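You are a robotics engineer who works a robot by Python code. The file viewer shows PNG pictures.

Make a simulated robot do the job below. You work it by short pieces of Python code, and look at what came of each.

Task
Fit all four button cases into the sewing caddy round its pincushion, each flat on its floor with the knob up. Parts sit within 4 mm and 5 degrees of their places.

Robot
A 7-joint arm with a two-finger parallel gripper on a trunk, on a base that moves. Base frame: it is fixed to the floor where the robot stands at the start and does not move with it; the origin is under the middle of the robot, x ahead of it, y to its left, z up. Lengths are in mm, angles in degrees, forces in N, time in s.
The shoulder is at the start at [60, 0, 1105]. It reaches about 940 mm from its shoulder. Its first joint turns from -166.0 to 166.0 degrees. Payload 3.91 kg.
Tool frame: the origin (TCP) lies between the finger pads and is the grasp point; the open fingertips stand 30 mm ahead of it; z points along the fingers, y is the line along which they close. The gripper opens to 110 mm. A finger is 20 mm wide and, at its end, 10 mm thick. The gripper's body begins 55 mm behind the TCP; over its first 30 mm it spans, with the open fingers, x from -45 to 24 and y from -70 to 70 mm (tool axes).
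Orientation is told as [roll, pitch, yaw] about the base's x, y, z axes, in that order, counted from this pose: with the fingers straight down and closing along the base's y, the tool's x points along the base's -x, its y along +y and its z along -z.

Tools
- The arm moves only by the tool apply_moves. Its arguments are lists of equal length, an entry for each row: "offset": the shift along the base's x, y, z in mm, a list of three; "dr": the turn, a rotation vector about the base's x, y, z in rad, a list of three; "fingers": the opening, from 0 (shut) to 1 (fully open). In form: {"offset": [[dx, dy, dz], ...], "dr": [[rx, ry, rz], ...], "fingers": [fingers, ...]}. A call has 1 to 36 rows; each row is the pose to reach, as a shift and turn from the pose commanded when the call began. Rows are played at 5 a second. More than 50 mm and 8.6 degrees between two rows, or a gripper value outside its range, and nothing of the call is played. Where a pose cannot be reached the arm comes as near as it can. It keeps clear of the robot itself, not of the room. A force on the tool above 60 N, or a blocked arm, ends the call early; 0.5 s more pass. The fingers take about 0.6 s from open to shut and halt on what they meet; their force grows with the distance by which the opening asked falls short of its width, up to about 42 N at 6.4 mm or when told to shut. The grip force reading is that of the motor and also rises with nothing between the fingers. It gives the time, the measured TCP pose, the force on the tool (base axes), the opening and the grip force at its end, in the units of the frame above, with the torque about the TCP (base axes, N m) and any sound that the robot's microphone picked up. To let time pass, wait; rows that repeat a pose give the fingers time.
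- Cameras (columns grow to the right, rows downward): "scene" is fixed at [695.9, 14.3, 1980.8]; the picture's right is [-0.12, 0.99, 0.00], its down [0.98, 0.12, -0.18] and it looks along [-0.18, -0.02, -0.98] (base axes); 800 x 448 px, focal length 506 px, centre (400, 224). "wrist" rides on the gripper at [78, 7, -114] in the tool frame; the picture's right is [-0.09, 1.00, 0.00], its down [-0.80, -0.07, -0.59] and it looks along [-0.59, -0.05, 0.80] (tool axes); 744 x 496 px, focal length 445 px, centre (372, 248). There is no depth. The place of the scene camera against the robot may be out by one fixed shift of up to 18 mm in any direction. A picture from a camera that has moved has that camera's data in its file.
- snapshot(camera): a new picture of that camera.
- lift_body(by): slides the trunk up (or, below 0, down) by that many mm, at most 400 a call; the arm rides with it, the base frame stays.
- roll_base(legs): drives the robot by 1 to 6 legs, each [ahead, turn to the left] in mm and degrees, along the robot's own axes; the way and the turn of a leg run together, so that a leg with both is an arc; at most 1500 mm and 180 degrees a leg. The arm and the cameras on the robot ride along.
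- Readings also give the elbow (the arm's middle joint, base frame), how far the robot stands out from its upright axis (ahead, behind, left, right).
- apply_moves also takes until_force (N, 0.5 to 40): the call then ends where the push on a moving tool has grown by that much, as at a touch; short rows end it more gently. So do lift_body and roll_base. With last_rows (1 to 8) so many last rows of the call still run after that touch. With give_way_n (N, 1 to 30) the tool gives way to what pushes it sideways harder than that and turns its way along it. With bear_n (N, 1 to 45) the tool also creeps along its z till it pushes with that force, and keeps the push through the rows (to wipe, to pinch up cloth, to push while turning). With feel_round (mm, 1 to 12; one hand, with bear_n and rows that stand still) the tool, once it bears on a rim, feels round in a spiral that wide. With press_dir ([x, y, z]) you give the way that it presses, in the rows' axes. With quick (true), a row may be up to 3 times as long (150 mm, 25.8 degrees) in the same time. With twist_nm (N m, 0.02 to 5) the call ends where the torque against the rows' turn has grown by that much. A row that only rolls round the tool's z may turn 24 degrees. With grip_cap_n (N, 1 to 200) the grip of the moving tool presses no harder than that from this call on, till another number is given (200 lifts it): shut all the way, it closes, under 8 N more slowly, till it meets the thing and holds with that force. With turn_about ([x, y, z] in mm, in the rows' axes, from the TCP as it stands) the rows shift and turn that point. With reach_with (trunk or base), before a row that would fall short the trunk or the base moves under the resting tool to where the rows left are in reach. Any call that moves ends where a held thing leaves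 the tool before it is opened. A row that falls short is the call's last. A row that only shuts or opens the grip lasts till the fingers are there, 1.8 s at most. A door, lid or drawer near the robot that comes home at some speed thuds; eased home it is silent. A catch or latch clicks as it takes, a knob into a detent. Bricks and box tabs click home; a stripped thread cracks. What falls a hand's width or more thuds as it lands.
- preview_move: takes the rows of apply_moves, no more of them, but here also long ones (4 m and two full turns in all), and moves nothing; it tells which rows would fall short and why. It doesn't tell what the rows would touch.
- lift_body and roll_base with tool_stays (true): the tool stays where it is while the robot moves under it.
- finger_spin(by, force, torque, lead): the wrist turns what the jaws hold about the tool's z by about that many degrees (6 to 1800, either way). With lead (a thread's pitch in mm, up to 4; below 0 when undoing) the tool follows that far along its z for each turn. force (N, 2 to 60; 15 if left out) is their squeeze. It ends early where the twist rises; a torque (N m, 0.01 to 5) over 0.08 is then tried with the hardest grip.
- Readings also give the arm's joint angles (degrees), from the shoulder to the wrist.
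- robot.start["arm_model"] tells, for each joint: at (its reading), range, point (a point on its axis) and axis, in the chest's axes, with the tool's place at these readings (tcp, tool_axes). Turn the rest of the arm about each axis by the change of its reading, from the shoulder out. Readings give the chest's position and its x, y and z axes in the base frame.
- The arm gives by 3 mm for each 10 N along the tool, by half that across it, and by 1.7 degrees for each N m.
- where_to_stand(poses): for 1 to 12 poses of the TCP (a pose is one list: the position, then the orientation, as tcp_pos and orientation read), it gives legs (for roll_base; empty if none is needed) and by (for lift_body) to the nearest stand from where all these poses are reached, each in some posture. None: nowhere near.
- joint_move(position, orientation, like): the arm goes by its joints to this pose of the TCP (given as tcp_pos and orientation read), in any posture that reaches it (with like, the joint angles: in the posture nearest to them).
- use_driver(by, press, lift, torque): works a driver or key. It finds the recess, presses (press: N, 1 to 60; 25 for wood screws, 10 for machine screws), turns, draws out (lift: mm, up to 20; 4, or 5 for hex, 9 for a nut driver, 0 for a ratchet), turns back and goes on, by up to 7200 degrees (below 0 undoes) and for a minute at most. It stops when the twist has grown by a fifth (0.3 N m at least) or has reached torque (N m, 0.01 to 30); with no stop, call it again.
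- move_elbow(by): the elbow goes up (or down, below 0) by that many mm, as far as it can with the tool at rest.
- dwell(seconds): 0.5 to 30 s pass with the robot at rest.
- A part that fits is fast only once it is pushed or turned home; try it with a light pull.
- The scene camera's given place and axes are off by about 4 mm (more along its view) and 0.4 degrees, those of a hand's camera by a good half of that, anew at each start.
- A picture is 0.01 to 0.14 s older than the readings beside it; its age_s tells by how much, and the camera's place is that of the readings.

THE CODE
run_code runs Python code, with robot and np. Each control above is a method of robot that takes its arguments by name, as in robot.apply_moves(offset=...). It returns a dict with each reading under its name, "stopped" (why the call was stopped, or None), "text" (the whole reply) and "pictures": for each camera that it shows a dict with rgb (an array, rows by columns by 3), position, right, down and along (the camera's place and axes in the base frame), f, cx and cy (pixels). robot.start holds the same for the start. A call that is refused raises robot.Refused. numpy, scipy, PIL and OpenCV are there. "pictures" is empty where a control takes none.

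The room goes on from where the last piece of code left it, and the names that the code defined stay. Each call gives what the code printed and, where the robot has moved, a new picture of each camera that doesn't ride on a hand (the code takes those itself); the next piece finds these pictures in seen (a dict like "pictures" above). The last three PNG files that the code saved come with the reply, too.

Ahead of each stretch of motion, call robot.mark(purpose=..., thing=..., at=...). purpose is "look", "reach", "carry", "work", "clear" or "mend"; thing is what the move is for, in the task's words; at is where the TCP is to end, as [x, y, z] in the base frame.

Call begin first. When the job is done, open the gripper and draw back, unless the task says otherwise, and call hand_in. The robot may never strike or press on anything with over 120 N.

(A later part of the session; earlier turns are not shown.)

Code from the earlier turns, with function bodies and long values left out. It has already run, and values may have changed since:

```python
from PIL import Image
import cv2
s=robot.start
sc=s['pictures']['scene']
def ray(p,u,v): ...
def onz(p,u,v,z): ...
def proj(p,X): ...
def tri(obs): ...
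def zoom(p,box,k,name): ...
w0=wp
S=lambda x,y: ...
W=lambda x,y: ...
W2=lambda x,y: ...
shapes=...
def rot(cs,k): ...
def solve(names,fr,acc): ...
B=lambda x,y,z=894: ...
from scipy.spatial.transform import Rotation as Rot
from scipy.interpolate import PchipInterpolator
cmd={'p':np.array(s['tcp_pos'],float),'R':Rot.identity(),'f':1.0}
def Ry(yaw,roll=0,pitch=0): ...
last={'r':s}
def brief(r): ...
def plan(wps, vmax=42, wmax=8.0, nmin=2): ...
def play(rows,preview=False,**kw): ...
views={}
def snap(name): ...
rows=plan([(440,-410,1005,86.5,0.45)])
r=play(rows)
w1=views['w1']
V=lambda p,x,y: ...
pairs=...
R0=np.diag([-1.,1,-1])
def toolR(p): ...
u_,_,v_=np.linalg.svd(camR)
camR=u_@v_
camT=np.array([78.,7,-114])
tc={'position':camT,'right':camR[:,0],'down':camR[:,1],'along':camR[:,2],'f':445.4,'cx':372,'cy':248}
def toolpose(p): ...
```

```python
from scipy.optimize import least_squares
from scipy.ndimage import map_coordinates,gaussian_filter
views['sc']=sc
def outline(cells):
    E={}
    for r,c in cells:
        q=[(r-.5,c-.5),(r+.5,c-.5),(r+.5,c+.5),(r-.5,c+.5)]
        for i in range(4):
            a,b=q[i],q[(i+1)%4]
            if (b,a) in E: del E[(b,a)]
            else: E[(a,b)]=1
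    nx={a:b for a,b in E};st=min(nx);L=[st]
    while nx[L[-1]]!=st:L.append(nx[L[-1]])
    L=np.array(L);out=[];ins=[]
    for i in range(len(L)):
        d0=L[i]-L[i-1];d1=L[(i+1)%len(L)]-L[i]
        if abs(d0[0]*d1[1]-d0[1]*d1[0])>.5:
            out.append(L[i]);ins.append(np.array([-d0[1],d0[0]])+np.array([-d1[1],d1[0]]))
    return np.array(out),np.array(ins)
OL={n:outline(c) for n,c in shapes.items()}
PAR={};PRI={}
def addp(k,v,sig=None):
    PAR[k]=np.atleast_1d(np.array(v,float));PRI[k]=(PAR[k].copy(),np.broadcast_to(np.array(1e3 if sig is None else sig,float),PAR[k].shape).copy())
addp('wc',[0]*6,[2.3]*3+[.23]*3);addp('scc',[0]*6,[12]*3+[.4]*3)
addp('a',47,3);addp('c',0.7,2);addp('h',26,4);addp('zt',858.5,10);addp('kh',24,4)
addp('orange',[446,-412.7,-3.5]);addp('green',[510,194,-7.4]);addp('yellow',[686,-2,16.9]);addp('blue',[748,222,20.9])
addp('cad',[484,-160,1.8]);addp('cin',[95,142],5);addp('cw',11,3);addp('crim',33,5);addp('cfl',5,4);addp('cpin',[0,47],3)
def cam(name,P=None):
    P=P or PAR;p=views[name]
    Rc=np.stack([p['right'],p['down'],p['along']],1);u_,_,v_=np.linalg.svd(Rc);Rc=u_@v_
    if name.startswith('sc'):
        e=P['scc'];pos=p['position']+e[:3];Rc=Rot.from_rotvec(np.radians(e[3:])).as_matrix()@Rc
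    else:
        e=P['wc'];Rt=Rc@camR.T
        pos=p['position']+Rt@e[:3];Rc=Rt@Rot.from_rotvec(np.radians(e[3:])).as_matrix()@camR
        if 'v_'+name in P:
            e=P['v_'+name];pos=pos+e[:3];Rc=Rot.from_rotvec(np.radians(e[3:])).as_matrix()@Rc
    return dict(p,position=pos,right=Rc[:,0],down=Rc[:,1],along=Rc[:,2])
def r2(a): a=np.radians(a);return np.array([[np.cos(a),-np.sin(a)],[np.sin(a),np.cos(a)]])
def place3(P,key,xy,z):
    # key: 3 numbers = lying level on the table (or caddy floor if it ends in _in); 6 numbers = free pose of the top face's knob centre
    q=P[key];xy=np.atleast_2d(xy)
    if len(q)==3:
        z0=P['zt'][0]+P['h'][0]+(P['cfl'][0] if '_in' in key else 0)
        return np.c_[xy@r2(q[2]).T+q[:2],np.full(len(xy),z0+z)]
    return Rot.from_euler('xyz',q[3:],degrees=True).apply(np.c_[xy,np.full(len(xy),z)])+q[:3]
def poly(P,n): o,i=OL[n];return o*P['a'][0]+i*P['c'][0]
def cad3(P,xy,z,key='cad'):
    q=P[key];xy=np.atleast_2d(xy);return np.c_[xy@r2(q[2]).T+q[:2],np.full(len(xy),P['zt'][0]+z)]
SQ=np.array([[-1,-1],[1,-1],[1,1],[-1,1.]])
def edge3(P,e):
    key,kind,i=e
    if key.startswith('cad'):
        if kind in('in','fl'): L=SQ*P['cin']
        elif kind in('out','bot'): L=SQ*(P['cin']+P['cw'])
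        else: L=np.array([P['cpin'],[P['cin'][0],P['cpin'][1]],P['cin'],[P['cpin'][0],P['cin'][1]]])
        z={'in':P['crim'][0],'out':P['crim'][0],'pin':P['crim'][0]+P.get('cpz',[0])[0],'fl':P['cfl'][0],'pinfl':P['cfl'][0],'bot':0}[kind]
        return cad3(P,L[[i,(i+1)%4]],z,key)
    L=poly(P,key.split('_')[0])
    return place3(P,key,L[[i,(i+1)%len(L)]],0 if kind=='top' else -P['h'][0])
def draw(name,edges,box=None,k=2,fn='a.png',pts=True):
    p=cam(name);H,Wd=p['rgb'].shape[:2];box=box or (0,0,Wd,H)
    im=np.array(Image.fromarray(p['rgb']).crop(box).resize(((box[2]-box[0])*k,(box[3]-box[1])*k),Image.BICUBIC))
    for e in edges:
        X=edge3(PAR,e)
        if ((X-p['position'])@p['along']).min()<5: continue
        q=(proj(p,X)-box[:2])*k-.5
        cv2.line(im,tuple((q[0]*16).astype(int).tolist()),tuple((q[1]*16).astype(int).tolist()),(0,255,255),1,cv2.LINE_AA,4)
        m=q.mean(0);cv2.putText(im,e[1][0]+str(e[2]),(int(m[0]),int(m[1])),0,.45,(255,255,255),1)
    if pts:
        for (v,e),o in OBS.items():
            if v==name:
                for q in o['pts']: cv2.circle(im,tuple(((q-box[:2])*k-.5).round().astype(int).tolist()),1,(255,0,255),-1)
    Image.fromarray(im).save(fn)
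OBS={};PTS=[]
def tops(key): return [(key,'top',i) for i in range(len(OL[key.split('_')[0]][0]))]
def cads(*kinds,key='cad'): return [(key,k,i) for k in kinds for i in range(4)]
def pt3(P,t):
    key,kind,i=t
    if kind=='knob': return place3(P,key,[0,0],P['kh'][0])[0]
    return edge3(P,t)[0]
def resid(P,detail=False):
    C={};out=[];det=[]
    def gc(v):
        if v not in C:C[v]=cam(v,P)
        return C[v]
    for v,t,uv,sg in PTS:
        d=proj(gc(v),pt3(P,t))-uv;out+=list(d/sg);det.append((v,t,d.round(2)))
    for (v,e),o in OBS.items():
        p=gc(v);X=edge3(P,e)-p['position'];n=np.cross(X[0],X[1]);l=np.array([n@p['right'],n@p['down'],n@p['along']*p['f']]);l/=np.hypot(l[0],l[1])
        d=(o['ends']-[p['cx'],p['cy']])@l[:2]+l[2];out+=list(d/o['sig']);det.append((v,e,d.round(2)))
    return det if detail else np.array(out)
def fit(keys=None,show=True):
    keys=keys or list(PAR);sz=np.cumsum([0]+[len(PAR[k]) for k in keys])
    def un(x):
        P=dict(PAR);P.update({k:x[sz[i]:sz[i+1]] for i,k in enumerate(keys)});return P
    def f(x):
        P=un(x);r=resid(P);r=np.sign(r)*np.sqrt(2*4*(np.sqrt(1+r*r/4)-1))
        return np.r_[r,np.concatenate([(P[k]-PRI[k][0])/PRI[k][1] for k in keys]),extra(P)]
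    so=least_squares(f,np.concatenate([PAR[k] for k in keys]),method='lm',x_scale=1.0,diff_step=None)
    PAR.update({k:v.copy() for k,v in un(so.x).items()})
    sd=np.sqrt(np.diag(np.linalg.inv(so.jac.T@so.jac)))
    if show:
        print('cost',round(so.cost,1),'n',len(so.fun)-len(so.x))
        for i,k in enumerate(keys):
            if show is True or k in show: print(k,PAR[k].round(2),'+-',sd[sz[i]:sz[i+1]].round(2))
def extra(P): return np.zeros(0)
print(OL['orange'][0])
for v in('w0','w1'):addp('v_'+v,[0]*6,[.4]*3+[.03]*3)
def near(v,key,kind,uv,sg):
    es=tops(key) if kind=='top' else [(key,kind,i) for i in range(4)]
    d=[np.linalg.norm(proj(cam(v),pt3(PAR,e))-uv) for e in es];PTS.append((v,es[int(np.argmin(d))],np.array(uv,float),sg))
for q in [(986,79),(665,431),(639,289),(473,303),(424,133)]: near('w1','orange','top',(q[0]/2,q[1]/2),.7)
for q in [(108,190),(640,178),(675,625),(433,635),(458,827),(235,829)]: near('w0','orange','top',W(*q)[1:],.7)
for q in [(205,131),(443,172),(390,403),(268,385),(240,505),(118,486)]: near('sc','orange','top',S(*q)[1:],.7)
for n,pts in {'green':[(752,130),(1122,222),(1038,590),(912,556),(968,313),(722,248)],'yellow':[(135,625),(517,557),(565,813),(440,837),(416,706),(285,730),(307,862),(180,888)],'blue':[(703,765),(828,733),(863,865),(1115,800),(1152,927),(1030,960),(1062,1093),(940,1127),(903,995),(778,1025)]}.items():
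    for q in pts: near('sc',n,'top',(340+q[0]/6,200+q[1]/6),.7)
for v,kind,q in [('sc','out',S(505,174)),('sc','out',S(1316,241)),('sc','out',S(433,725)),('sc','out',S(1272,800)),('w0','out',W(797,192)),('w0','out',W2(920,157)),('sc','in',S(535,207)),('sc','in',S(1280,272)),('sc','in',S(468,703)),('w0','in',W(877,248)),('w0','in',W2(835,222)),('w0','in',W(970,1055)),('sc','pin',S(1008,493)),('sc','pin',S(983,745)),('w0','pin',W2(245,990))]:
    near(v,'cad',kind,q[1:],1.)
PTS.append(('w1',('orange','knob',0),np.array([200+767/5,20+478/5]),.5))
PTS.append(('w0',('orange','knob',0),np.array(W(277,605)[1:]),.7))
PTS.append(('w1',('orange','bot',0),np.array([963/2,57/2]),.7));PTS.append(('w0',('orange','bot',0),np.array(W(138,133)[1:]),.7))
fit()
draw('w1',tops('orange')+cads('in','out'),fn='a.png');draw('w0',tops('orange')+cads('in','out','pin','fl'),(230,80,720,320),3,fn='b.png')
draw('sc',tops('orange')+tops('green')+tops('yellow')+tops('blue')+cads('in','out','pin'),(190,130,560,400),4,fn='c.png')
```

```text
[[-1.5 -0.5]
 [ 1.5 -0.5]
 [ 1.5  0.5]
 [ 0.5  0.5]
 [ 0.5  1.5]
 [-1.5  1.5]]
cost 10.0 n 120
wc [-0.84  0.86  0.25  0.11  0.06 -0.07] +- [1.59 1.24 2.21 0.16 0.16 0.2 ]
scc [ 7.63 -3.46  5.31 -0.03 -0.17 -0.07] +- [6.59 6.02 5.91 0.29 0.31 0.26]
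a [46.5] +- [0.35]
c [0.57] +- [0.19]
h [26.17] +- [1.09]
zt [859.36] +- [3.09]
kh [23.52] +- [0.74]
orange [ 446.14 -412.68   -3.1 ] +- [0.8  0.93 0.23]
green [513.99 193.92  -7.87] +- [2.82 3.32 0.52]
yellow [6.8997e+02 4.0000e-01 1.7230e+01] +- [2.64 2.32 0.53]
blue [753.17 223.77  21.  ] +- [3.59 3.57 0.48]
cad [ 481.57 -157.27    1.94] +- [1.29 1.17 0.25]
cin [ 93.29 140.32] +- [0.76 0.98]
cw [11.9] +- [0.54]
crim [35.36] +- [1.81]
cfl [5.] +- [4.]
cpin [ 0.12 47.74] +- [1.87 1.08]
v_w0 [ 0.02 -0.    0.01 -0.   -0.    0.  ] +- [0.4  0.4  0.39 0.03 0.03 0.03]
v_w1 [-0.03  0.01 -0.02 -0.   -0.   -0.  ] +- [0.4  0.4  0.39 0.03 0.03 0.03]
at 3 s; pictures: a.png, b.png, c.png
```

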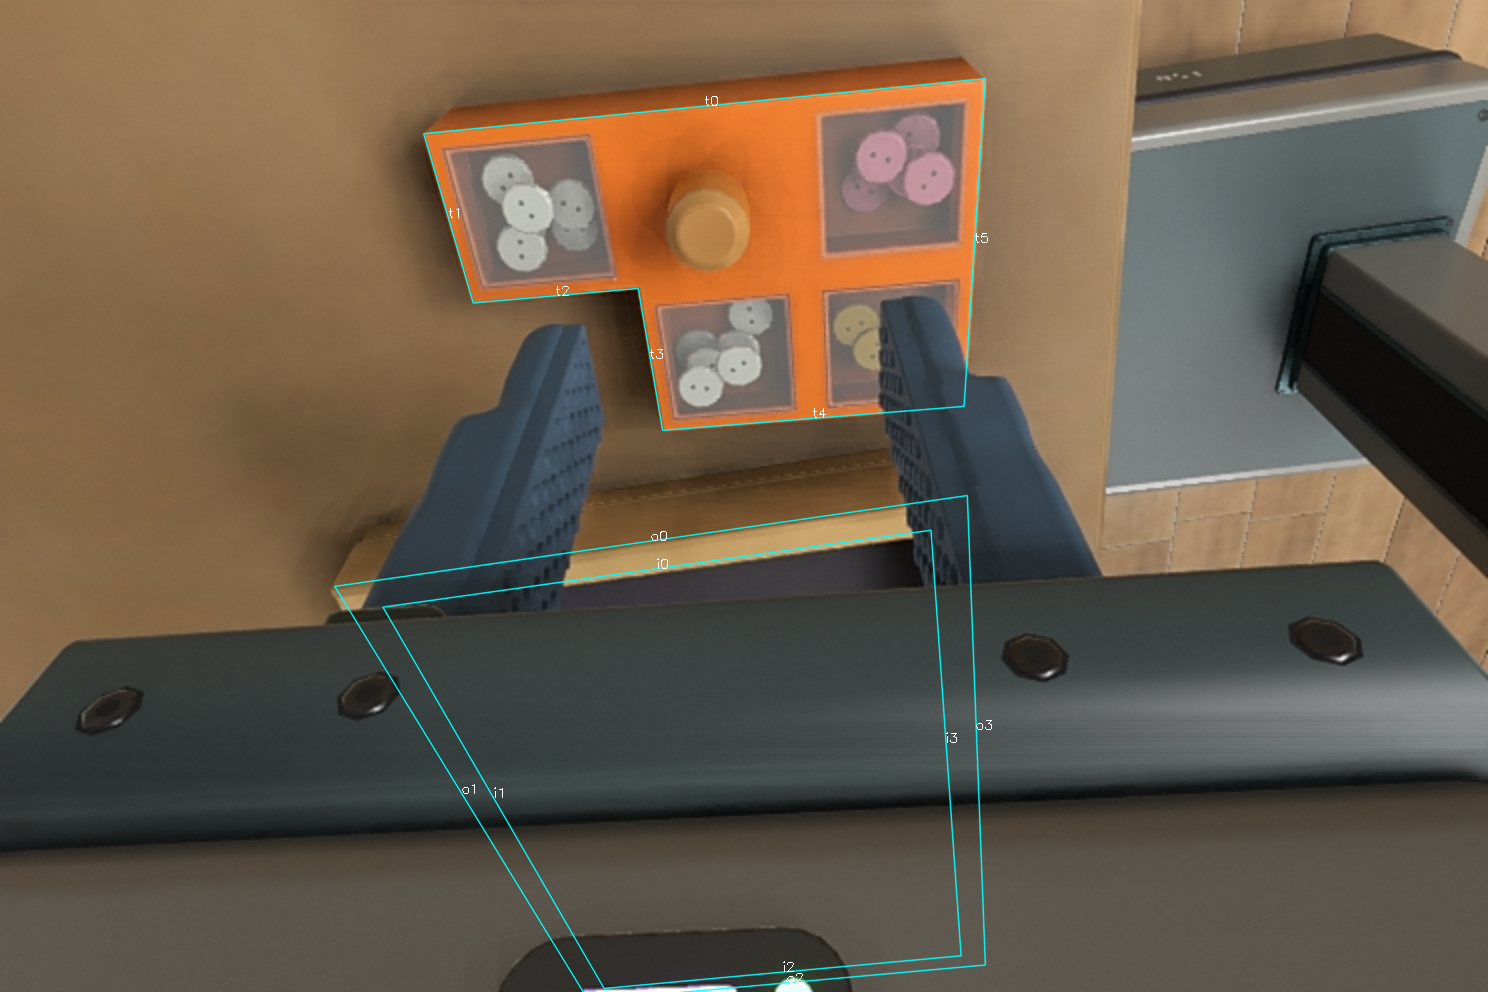

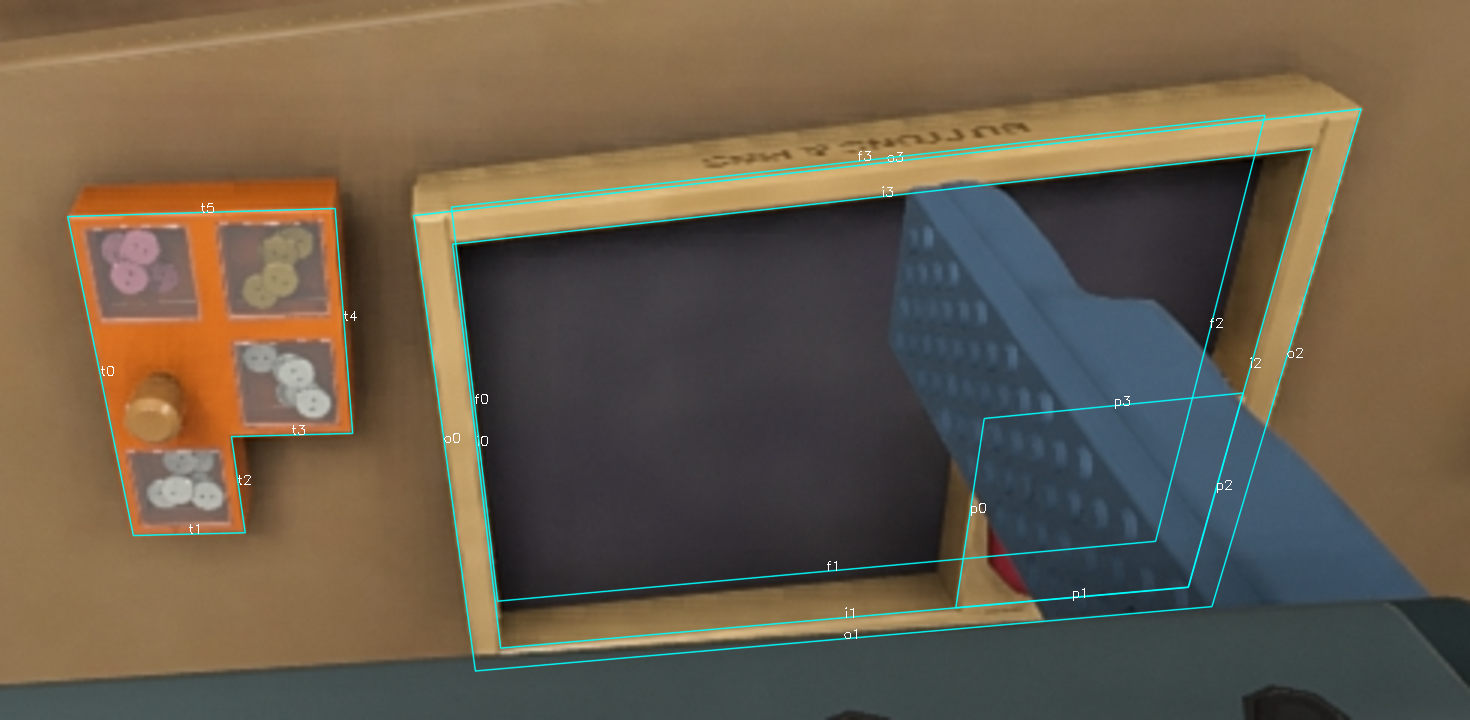

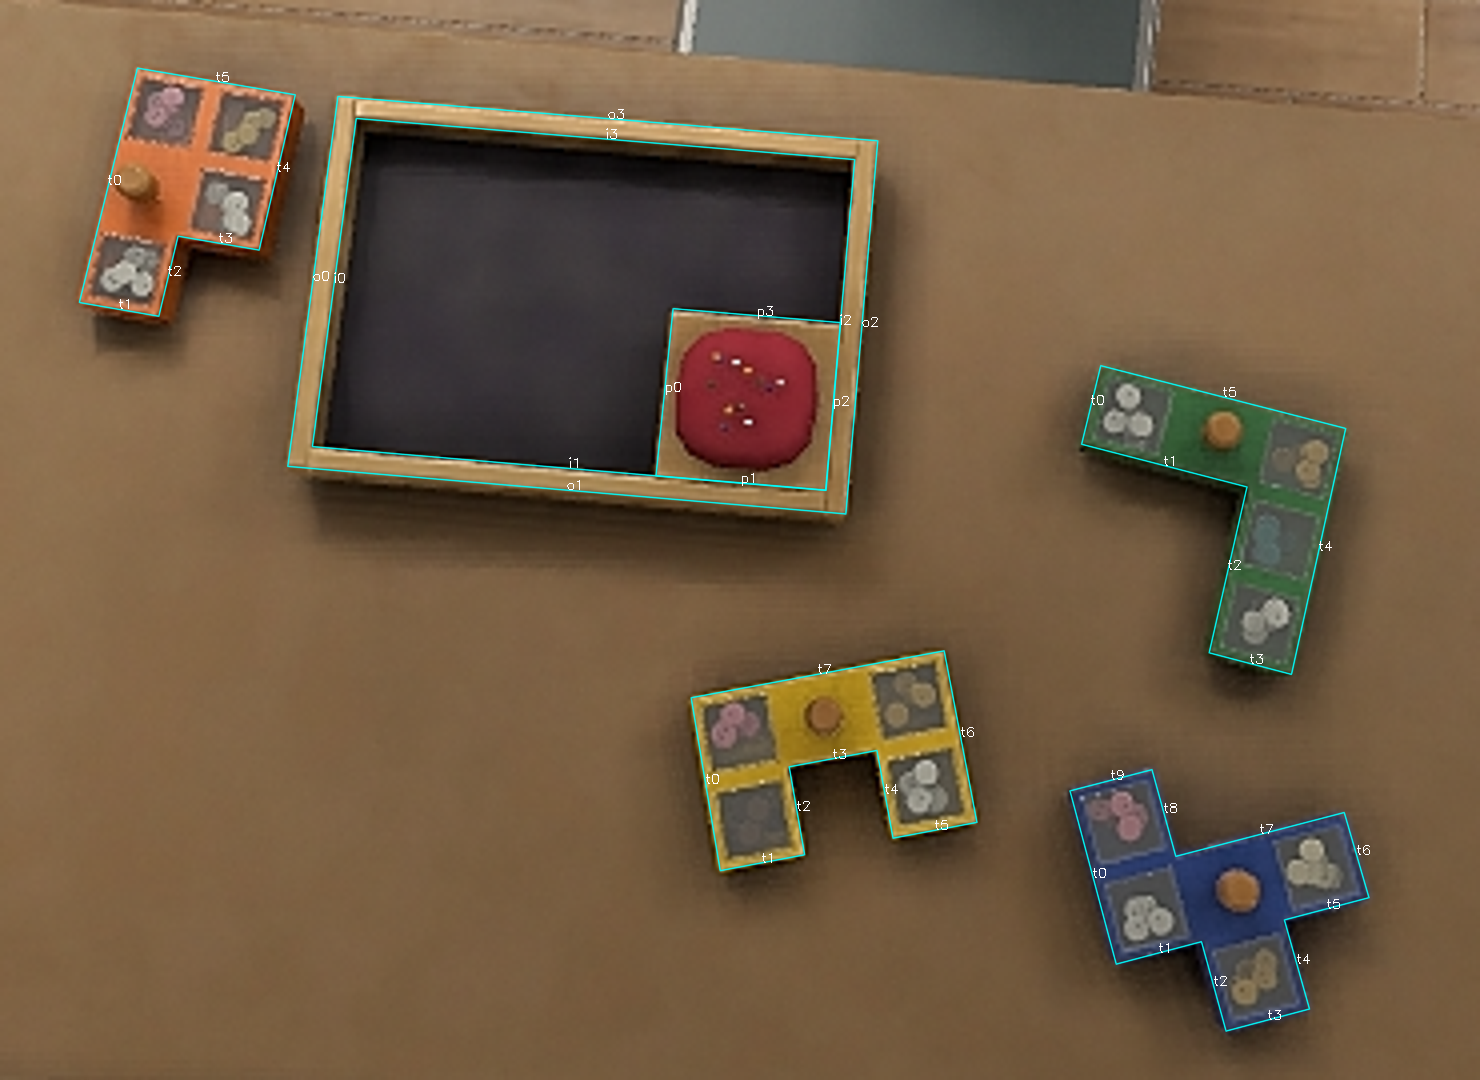

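```python
w0['gw']=110;w1['gw']=49.3
def handmask(name):
    p=views[name];m=np.zeros(p['rgb'].shape[:2],np.uint8)
    if name.startswith('sc'): return m
    cv2.fillPoly(m,[np.array([[0,355],[34,316],[696,275],[744,325],[744,496],[0,496]],np.int32)],1)
    g=p['gw']/2
    for sg in(-1,1):
        for (y0,y1,z0,z1) in[(g-.5,g+14,-60,32),(g-.5,g+21,-60,11)]:
            X=np.array([[x,sg*y-1.0,z] for x in(-10,14) for y in(y0,y1) for z in(z0,z1)])
            cv2.fillConvexPoly(m,cv2.convexHull(proj(tc,X).round().astype(np.int32)),1)
    m=cv2.dilate(m,np.ones((3,3),np.uint8))
    if 'mask' in p: m|=p['mask']
    return m
rng=np.random.default_rng(0)
def measure(name,edges,R=3.,sig=.25,tr=(0,1),minpts=6,thr=5,verbose=True):
    p=cam(name);img=gaussian_filter(p['rgb'].astype(float),(.5,.5,0));m=handmask(name);H,Wd=m.shape
    for e in edges:
        OBS.pop((name,e),None)
        X=edge3(PAR,e);Xs=X[0]+np.outer(np.linspace(tr[0],tr[1],600),X[1]-X[0])
        Xs=Xs[(Xs-p['position'])@p['along']>20]
        if len(Xs)<5: continue
        q=proj(p,Xs);L=np.linalg.norm(q[-1]-q[0]);d=(q[-1]-q[0])/L;n=np.array([-d[1],d[0]])
        ts=np.arange(3.5,L-3.5,2.);c=q[0]+np.outer(ts,d)
        ok=(c[:,0]>R+2)&(c[:,0]<Wd-R-2)&(c[:,1]>R+2)&(c[:,1]<H-R-2);ts=ts[ok];c=c[ok]
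        if len(ts)<minpts: continue
        ok=np.all([m[(c+k*n)[:,1].astype(int),(c+k*n)[:,0].astype(int)]==0 for k in(-R,0,R)],0);ts=ts[ok];c=c[ok]
        if len(ts)<minpts: continue
        ss=np.arange(-R-1,R+1.01,.25)
        pr=0
        for k in(-.7,0,.7):
            G=c[:,None]+k*d+ss[None,:,None]*n
            pr=pr+np.stack([map_coordinates(img[...,j],[G[...,1]-.5,G[...,0]-.5],order=3,mode='nearest') for j in range(3)],-1)/3
        g=np.linalg.norm(pr[:,4:]-pr[:,:-4],axis=-1);s2=ss[2:-2]
        T=[];D=[]
        for i in range(len(ts)):
            j=int(np.argmax(g[i]))
            if j in(0,g.shape[1]-1) or g[i,j]<thr: continue
            a,b,c_=g[i,j-1:j+2];T.append(ts[i]);D.append(s2[j]+.25*.5*(a-c_)/(a-2*b+c_))
        if len(T)<minpts: continue
        T=np.array(T);D=np.array(D);best=None
        for _ in range(150):
            i,j=rng.choice(len(T),2,replace=False);k=(D[i]-D[j])/(T[i]-T[j])
            if abs(k)>.06: continue
            inl=np.abs(D-D[i]-k*(T-T[i]))<.45
            if best is None or inl.sum()>best.sum(): best=inl
        if best is None or best.sum()<max(minpts,.4*len(T)): continue
        co=np.polyfit(T[best],D[best],1);te=T[best].mean()+np.array([-1,1])*T[best].std()
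        OBS[(name,e)]={'ends':q[0]+np.outer(te,d)+np.outer(np.polyval(co,te),n),'sig':sig*np.sqrt(1+15/best.sum()),'pts':q[0]+np.outer(T[best],d)+np.outer(D[best],n)}
def report(names=None,lim=0):
    for v,e,d in resid(PAR,True):
        if (names is None or v in names) and np.abs(d).max()>=lim: print(v,e,d)
def E(key,kind,*ii): return [(key,kind,i) for i in ii]
measure('w1',tops('orange')+E('orange','bot',0)+E('cad','in',0)+E('cad','out',0),R=3.5)
measure('w0',tops('orange')[:2]+E('orange','top',3,5)+E('orange','bot',5)+E('cad','in',0,2,3)+E('cad','out',0,2)+E('cad','fl',1,2)+E('cad','pinfl',0)+E('cad','bot',3),R=2.5)
measure('sc',tops('green')+tops('yellow')+tops('blue')+E('orange','top',0,5)+E('cad','in',1,2)+E('cad','out',0,3)+E('cad','pin',0,3),R=1.5,sig=.35,minpts=5)
fit();report(['w0','w1'],.35)
draw('w1',tops('orange')+cads('in','out'),fn='a.png');draw('w0',tops('orange')+cads('in','out','pin','fl'),(230,80,720,320),3,fn='b.png')
```

```text
cost 53.1 n 218
wc [-3.55  1.25  0.27  0.12  0.21 -0.06] +- [1.27 1.09 2.21 0.13 0.11 0.19]
scc [ 4.92 -8.02  0.39  0.1  -0.16 -0.02] +- [6.06 5.   4.39 0.25 0.3  0.22]
a [46.07] +- [0.22]
c [0.67] +- [0.09]
h [25.39] +- [0.42]
zt [862.94] +- [2.59]
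kh [23.62] +- [0.63]
orange [ 445.53 -411.62   -3.1 ] +- [0.72 0.8  0.21]
green [512.06 190.33  -7.94] +- [2.09 2.1  0.42]
yellow [687.3   -2.04  17.4 ] +- [1.78 1.59 0.41]
blue [749.44 219.56  21.34] +- [2.55 2.46 0.4 ]
cad [ 481.12 -157.82    1.95] +- [0.88 0.75 0.21]
cin [ 92.61 138.84] +- [0.49 0.49]
cw [12.21] +- [0.15]
crim [34.73] +- [0.48]
cfl [5.] +- [4.]
cpin [ 0.11 46.42] +- [0.83 0.71]
v_w0 [ 0.07 -0.04  0.16 -0.   -0.    0.  ] +- [0.4  0.4  0.39 0.03 0.03 0.03]
v_w1 [-0.07  0.05 -0.17 -0.   -0.   -0.  ] +- [0.4  0.4  0.39 0.03 0.03 0.03]
w1 ('orange', 'top', 0) [ 0.27 -0.41]
w1 ('orange', 'top', 4) [-1.08  0.03]
w1 ('orange', 'top', 3) [-0.3  -0.35]
w1 ('orange', 'top', 1) [-0.4  0.2]
w0 ('orange', 'top', 0) [-0.44  0.41]
w0 ('orange', 'top', 3) [-0.34 -0.55]
w0 ('orange', 'top', 2) [ 0.07 -0.45]
w0 ('cad', 'out', 0) [ 0.12 -0.36]
w0 ('cad', 'out', 3) [ 0.05 -0.51]
w0 ('cad', 'in', 1) [0.76 0.59]
w0 ('cad', 'pin', 1) [-0.84  0.03]
w1 ('orange', 'knob', 0) [0.68 0.13]
w0 ('orange', 'knob', 0) [-0.35 -0.34]
w1 ('orange', 'bot', 0) [0.9  0.04]
w0 ('cad', 'in', 3) [0.29 0.36]
w0 ('cad', 'out', 0) [0.4 0.2]
w0 ('cad', 'bot', 3) [-0.35 -0.32]
at 3 s; pictures: a.png, b.png
```

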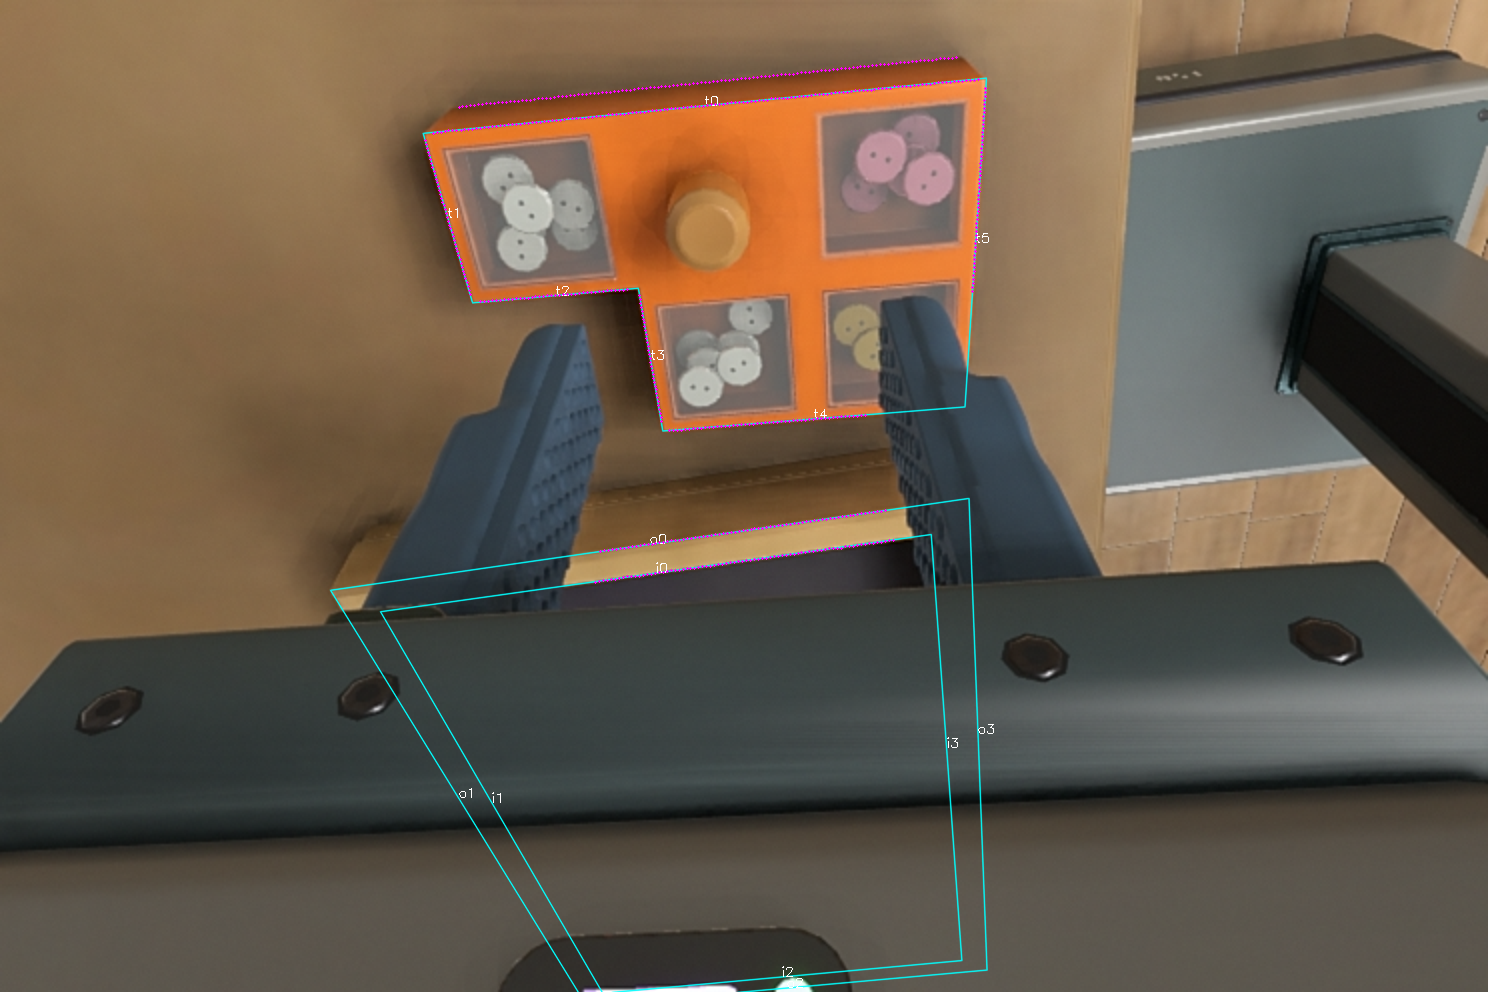

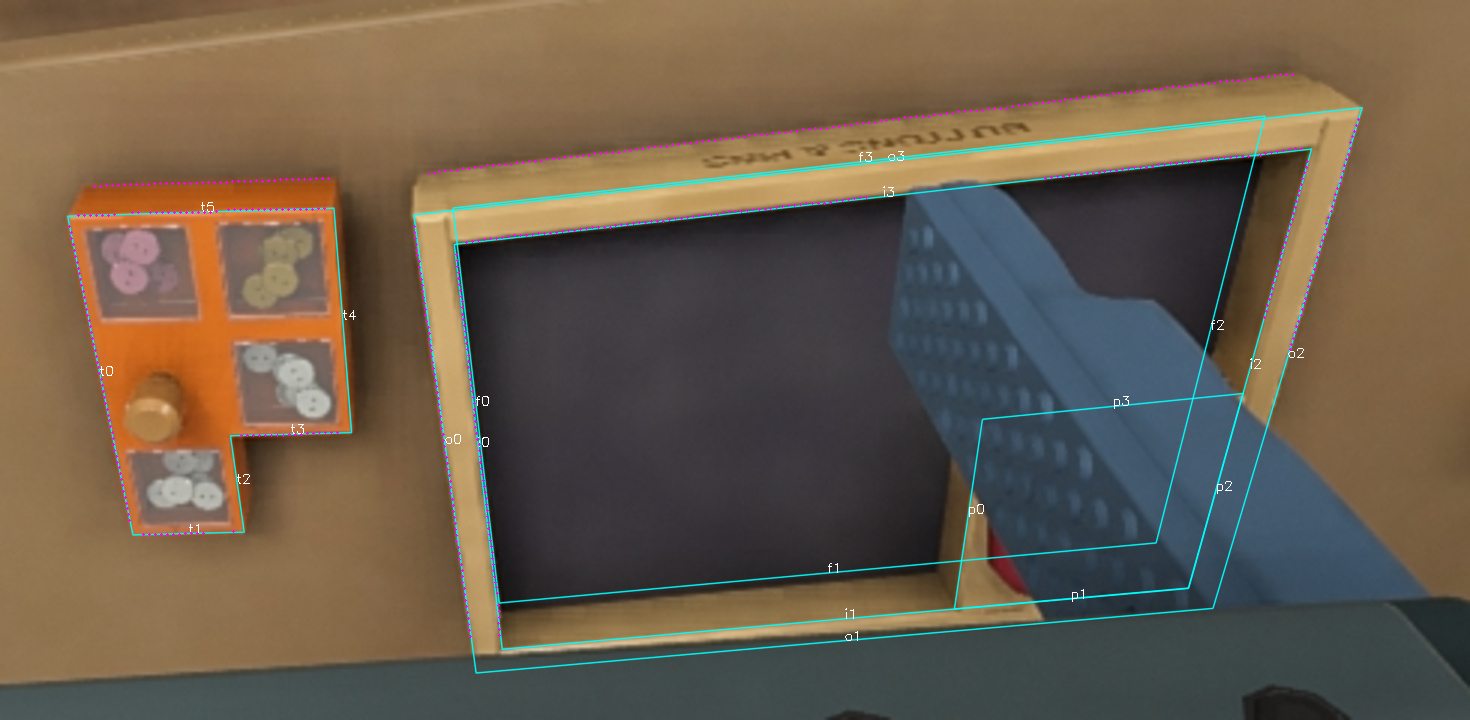

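```python
robot.mark(purpose='reach',thing='orange button case',at=[445.5,-411.6,924])
r=play(plan([(445,-411.5,955,86.8,0.40),(445.5,-411.6,924,86.8,0.36)],vmax=30))
if not r['stopped']:
    r=play(np.array([[445.5,-411.6,924,86.8,0.0]]))
    p=snap('w2');p['gw']=r['grip_width'];print(toolpose(p))
```

```text
{'stopped': None, 'time_s': 4.7, 'tcp_pos': [444.7, -411.0, 924.7], 'orientation': [0.2, 0.2, 86.6], 'ft_force': [0.7, -0.1, 0.1], 'torque': [0.02, -0.01, 0.05], 'grip_width': 38.8, 'grasp_force': 0.1, 'joint angles': [-95.2, -63.3, -117.0, 91.8, -61.5, 65.3, -92.5], 'elbow': [126.6, -340.9, 1259.4]}
{'stopped': None, 'time_s': 5.3, 'tcp_pos': [444.7, -411.2, 924.6], 'orientation': [0.2, 0.2, 86.6], 'ft_force': [0.4, 0.8, 0.5], 'torque': [-0.01, 0.02, -0.03], 'grip_width': 0.1, 'grasp_force': 29.4, 'joint angles': [-95.2, -63.4, -117.0, 91.7, -61.6, 65.3, -92.5], 'elbow': [126.6, -340.9, 1259.4]}
(array([ 445.26960631, -410.56866016,  922.81020652]), array([5.22292414e-02, 2.12780964e-01, 8.66086465e+01]))
at 5 s; pictures: scene, w2.png
```

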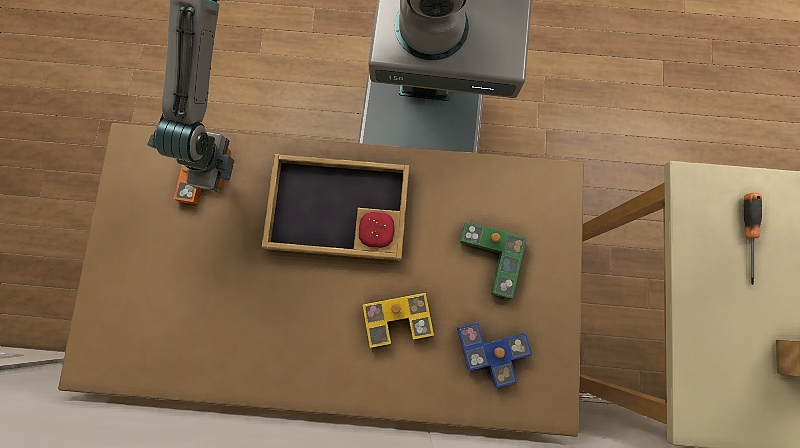

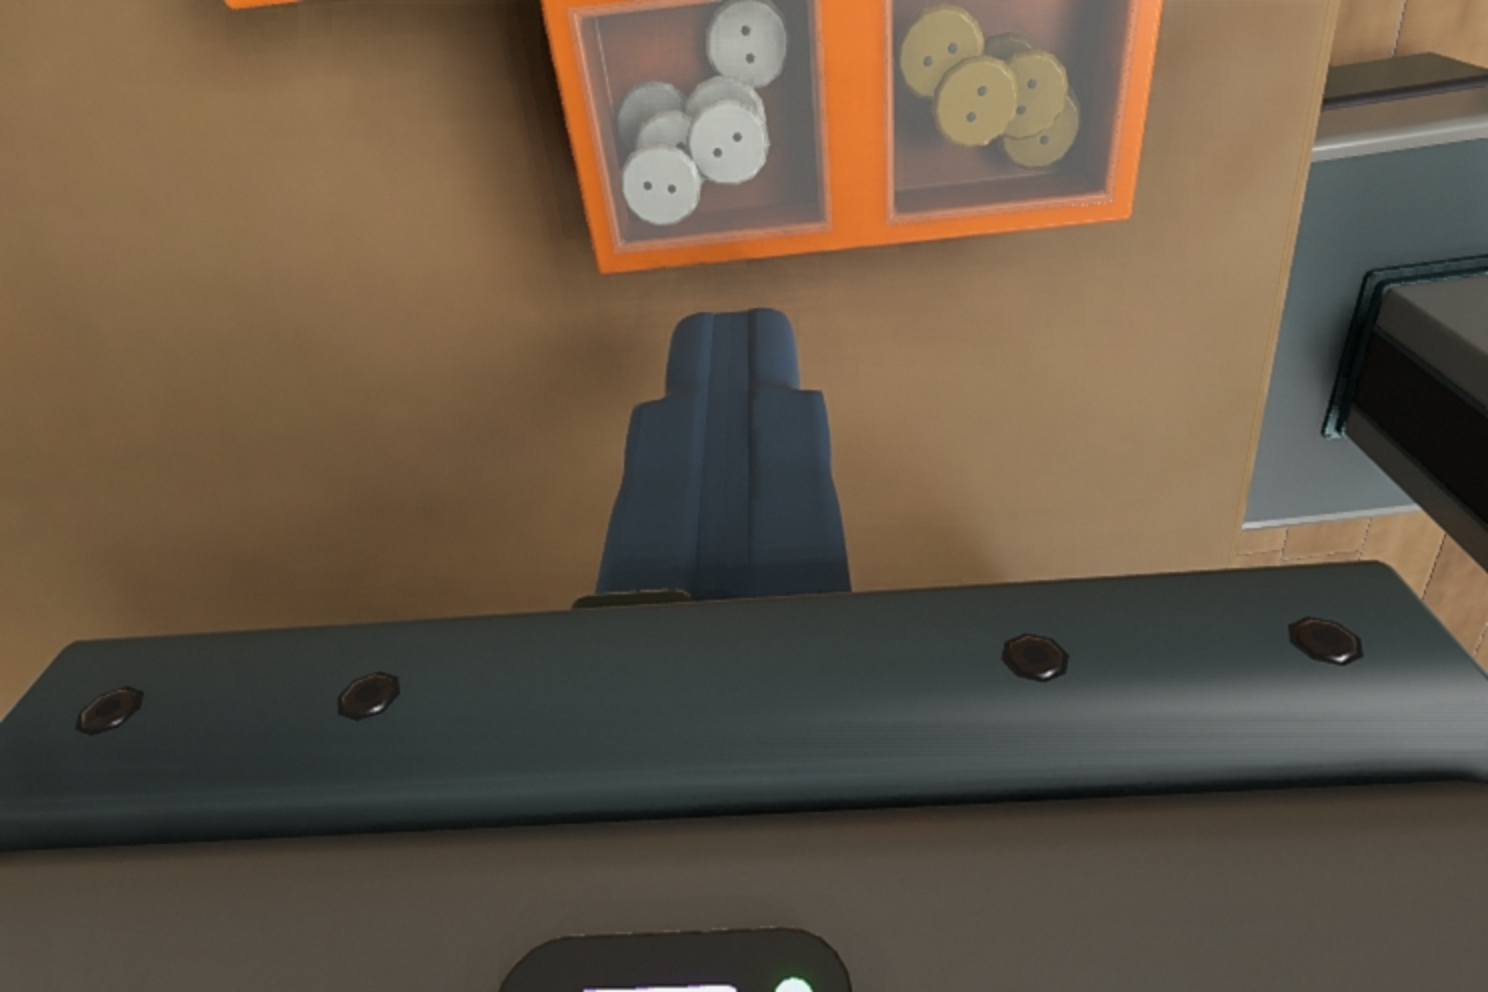

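```python
print(r['text'])
views['sc2']=seen['scene']
addp('v_w2',[0]*6,[.4]*3+[.03]*3)
addp('orange_2',[445,-490,-3])
w2=views['w2']
c2=cam('w2')
for q in [(602,273),(1130,218),(231,9)]: print(onz(c2,q[0]/2,q[1]/2,888.3).round(1))
PTS.append(('w2',('orange_2','top',4),np.array([602/2,273/2]),.7));PTS.append(('w2',('orange_2','top',5),np.array([1130/2,218/2]),.7));PTS.append(('w2',('orange_2','top',2),np.array([231/2,9/2]),.7))
fit(['orange_2'])
measure('w2',tops('orange_2'),R=3.5)
fit();report(['w2'])
draw('w2',tops('orange_2')+tops('orange'),fn='a.png')
draw('sc2',tops('orange_2')+tops('orange')+cads('out'),(140,110,320,240),7,fn='b.png')
```

```text
time_s: 5.3
tcp_pos: [444.7, -411.2, 924.6]
orientation: [0.2, 0.2, 86.6]
ft_force: [0.4, 0.8, 0.5]
mean force: [-0.02, 0.17, 0.23]
torque: [-0.01, 0.02, -0.03]
grip_width: 0.1
grasp_force: 29.4
joint angles: [-95.2, -63.4, -117.0, 91.7, -61.6, 65.3, -92.5]
elbow: [126.6, -340.9, 1259.4]
joints allow a turn about the tool's z of: [280.0, -80.0]
trunk travel left (down, up): [-550.0, 60.0]
robot x, y, heading: [-1.3, -1.7, -0.1]
stands out: [502.0, 250.0, 258.0, 513.0]
chest position: [-0.7, -1.0, 1104.1]
chest axes: [[1.0, 0.0, 0.0], [0.0, 1.0, 0.0001], [0.0, -0.0001, 1.0]]
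[ 466.3 -428.3  888.3]
[ 376.2 -424.9  888.3]
[ 510.7 -476.   888.3]
cost 52.0 n 224
orange_2 [ 441.55 -495.77   -2.21] +- [0.19 0.13 0.12]
cost 56.7 n 230
wc [-3.32  1.49  0.27  0.16  0.21 -0.07] +- [1.16 1.05 2.21 0.12 0.11 0.19]
scc [ 4.8  -8.19  0.77  0.11 -0.16 -0.  ] +- [6.04 4.99 3.98 0.25 0.3  0.22]
a [46.1] +- [0.18]
c [0.65] +- [0.08]
h [25.4] +- [0.41]
zt [862.66] +- [2.37]
kh [23.63] +- [0.62]
orange [ 445.49 -411.79   -3.09] +- [0.72 0.73 0.21]
green [511.81 190.5   -7.92] +- [2.06 1.74 0.42]
yellow [687.22  -1.94  17.42] +- [1.64 1.44 0.41]
blue [749.33 219.83  21.36] +- [2.39 2.1  0.4 ]
cad [ 480.99 -157.87    1.98] +- [0.85 0.67 0.21]
cin [ 92.65 138.87] +- [0.44 0.36]
cw [12.21] +- [0.15]
crim [34.75] +- [0.45]
cfl [5.] +- [4.]
cpin [ 0.11 46.44] +- [0.83 0.7 ]
v_w0 [ 0.07 -0.03  0.17  0.   -0.    0.  ] +- [0.4  0.4  0.39 0.03 0.03 0.03]
v_w1 [-0.07  0.04 -0.23 -0.   -0.   -0.  ] +- [0.4  0.4  0.29 0.03 0.03 0.03]
v_w2 [ 0.   -0.    0.05 -0.   -0.    0.  ] +- [0.4  0.4  0.34 0.03 0.03 0.03]
orange_2 [ 441.77 -495.92   -2.17] +- [1.02 1.07 0.21]
w2 ('orange_2', 'top', 4) [-1.41  0.47]
w2 ('orange_2', 'top', 5) [0.24 0.31]
w2 ('orange_2', 'top', 2) [-0.62  0.59]
w2 ('orange_2', 'top', 3) [ 0.33 -0.03]
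w2 ('orange_2', 'top', 4) [0.09 0.04]
w2 ('orange_2', 'top', 5) [0.02 0.02]
at 5 s; pictures: a.png, b.png
```

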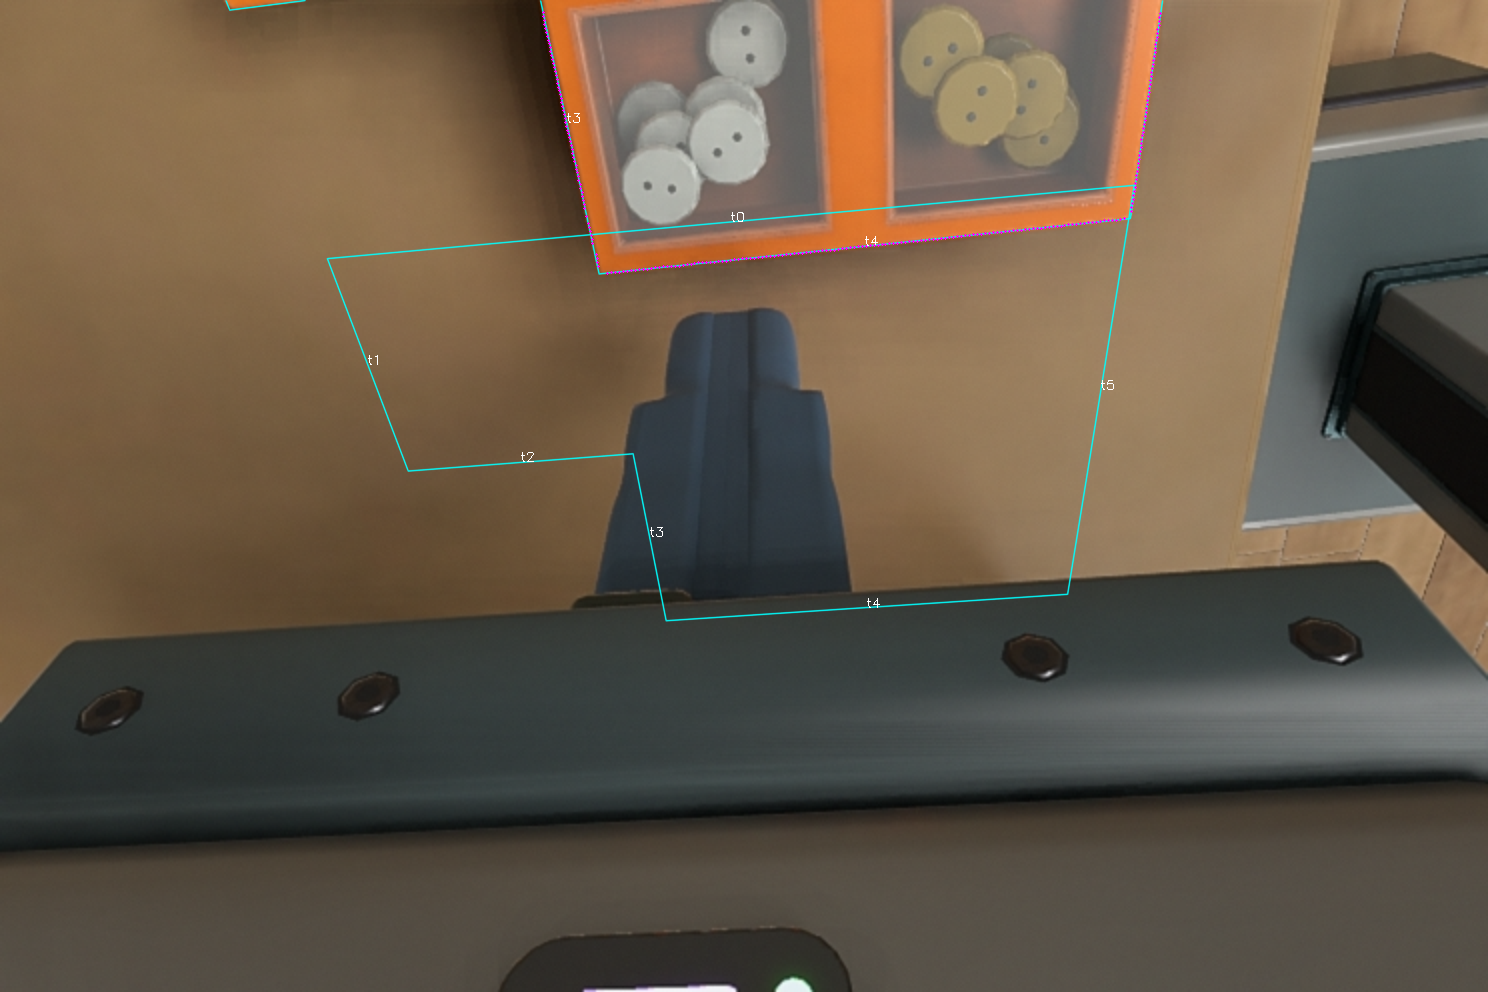

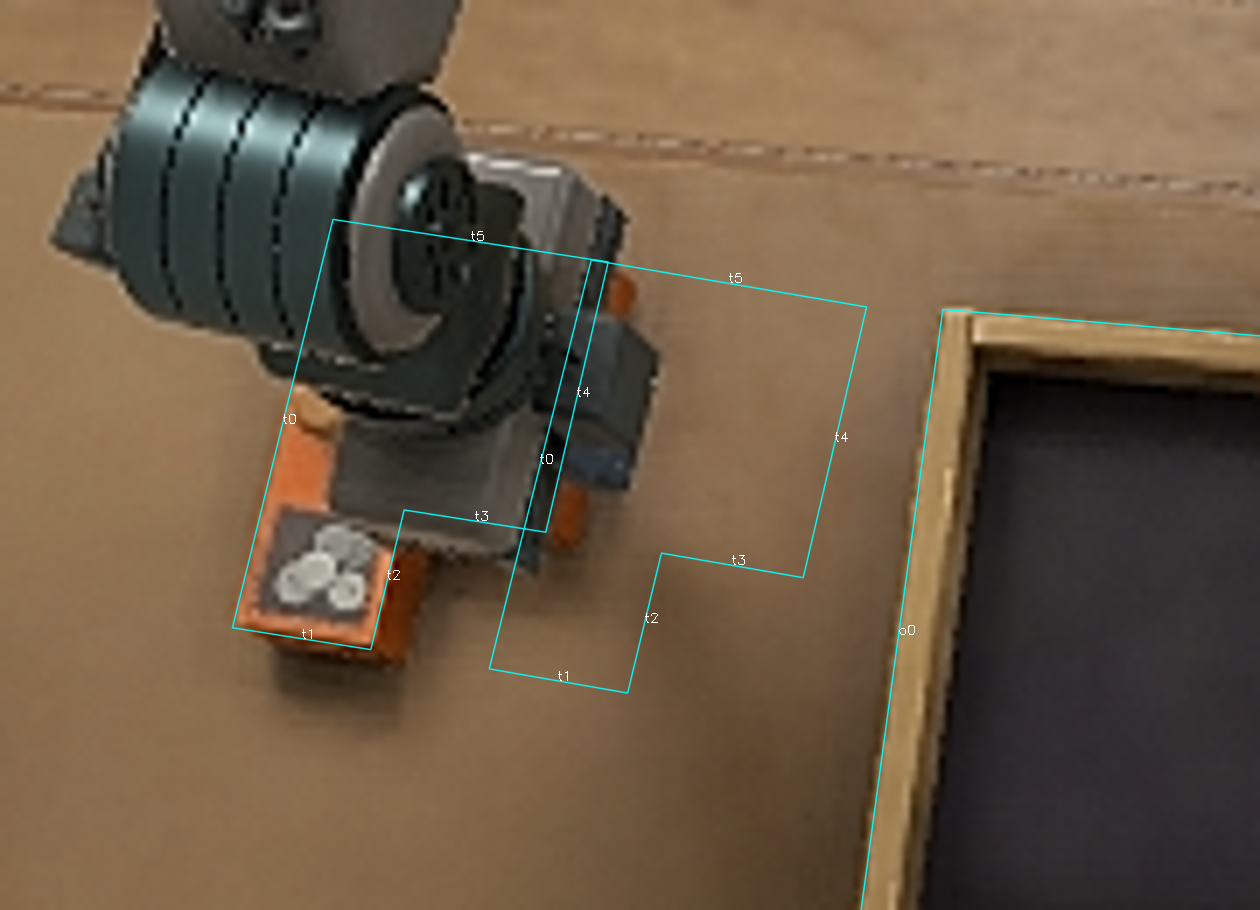

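```python
robot.mark(purpose='mend',thing='orange button case',at=[441.8,-495.9,924])
rows=plan([(445,-422,950,87,0.3),(442.5,-482,955,87.6,0.42),(441.8,-495.9,924.5,87.8,0.40)],vmax=28)
print(rows.round(1))
r=play(rows)
p=snap('w3');p['gw']=r['grip_width'];print(toolpose(p))
addp('v_w3',[0]*6,[.4]*3+[.03]*3)
draw('w3',tops('orange_2'),fn='w3.png')
```

```text
[[ 4.454e+02 -4.127e+02  9.301e+02  8.680e+01  1.000e-01]
 [ 4.451e+02 -4.190e+02  9.475e+02  8.700e+01  3.000e-01]
 [ 4.441e+02 -4.426e+02  9.531e+02  8.720e+01  4.000e-01]
 [ 4.431e+02 -4.674e+02  9.546e+02  8.740e+01  4.000e-01]
 [ 4.422e+02 -4.890e+02  9.483e+02  8.770e+01  4.000e-01]
 [ 4.419e+02 -4.947e+02  9.306e+02  8.780e+01  4.000e-01]
 [ 4.418e+02 -4.959e+02  9.245e+02  8.780e+01  4.000e-01]]
{'stopped': None, 'time_s': 7.1, 'tcp_pos': [442.0, -495.2, 924.6], 'orientation': [0.0, 0.0, 88.0], 'ft_force': [0.5, 0.7, 0.2], 'torque': [0.04, 0.01, 0.01], 'grip_width': 44.6, 'grasp_force': 0.0, 'joint angles': [-96.3, -69.1, -117.0, 74.8, -61.3, 71.6, -106.7], 'elbow': [134.8, -355.5, 1226.5]}
(array([ 441.31321105, -494.04967415,  923.9920872 ]), array([ 5.44986088e-02, -6.96847184e-02,  8.80014027e+01]))
at 7 s; pictures: scene, w3.png
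```

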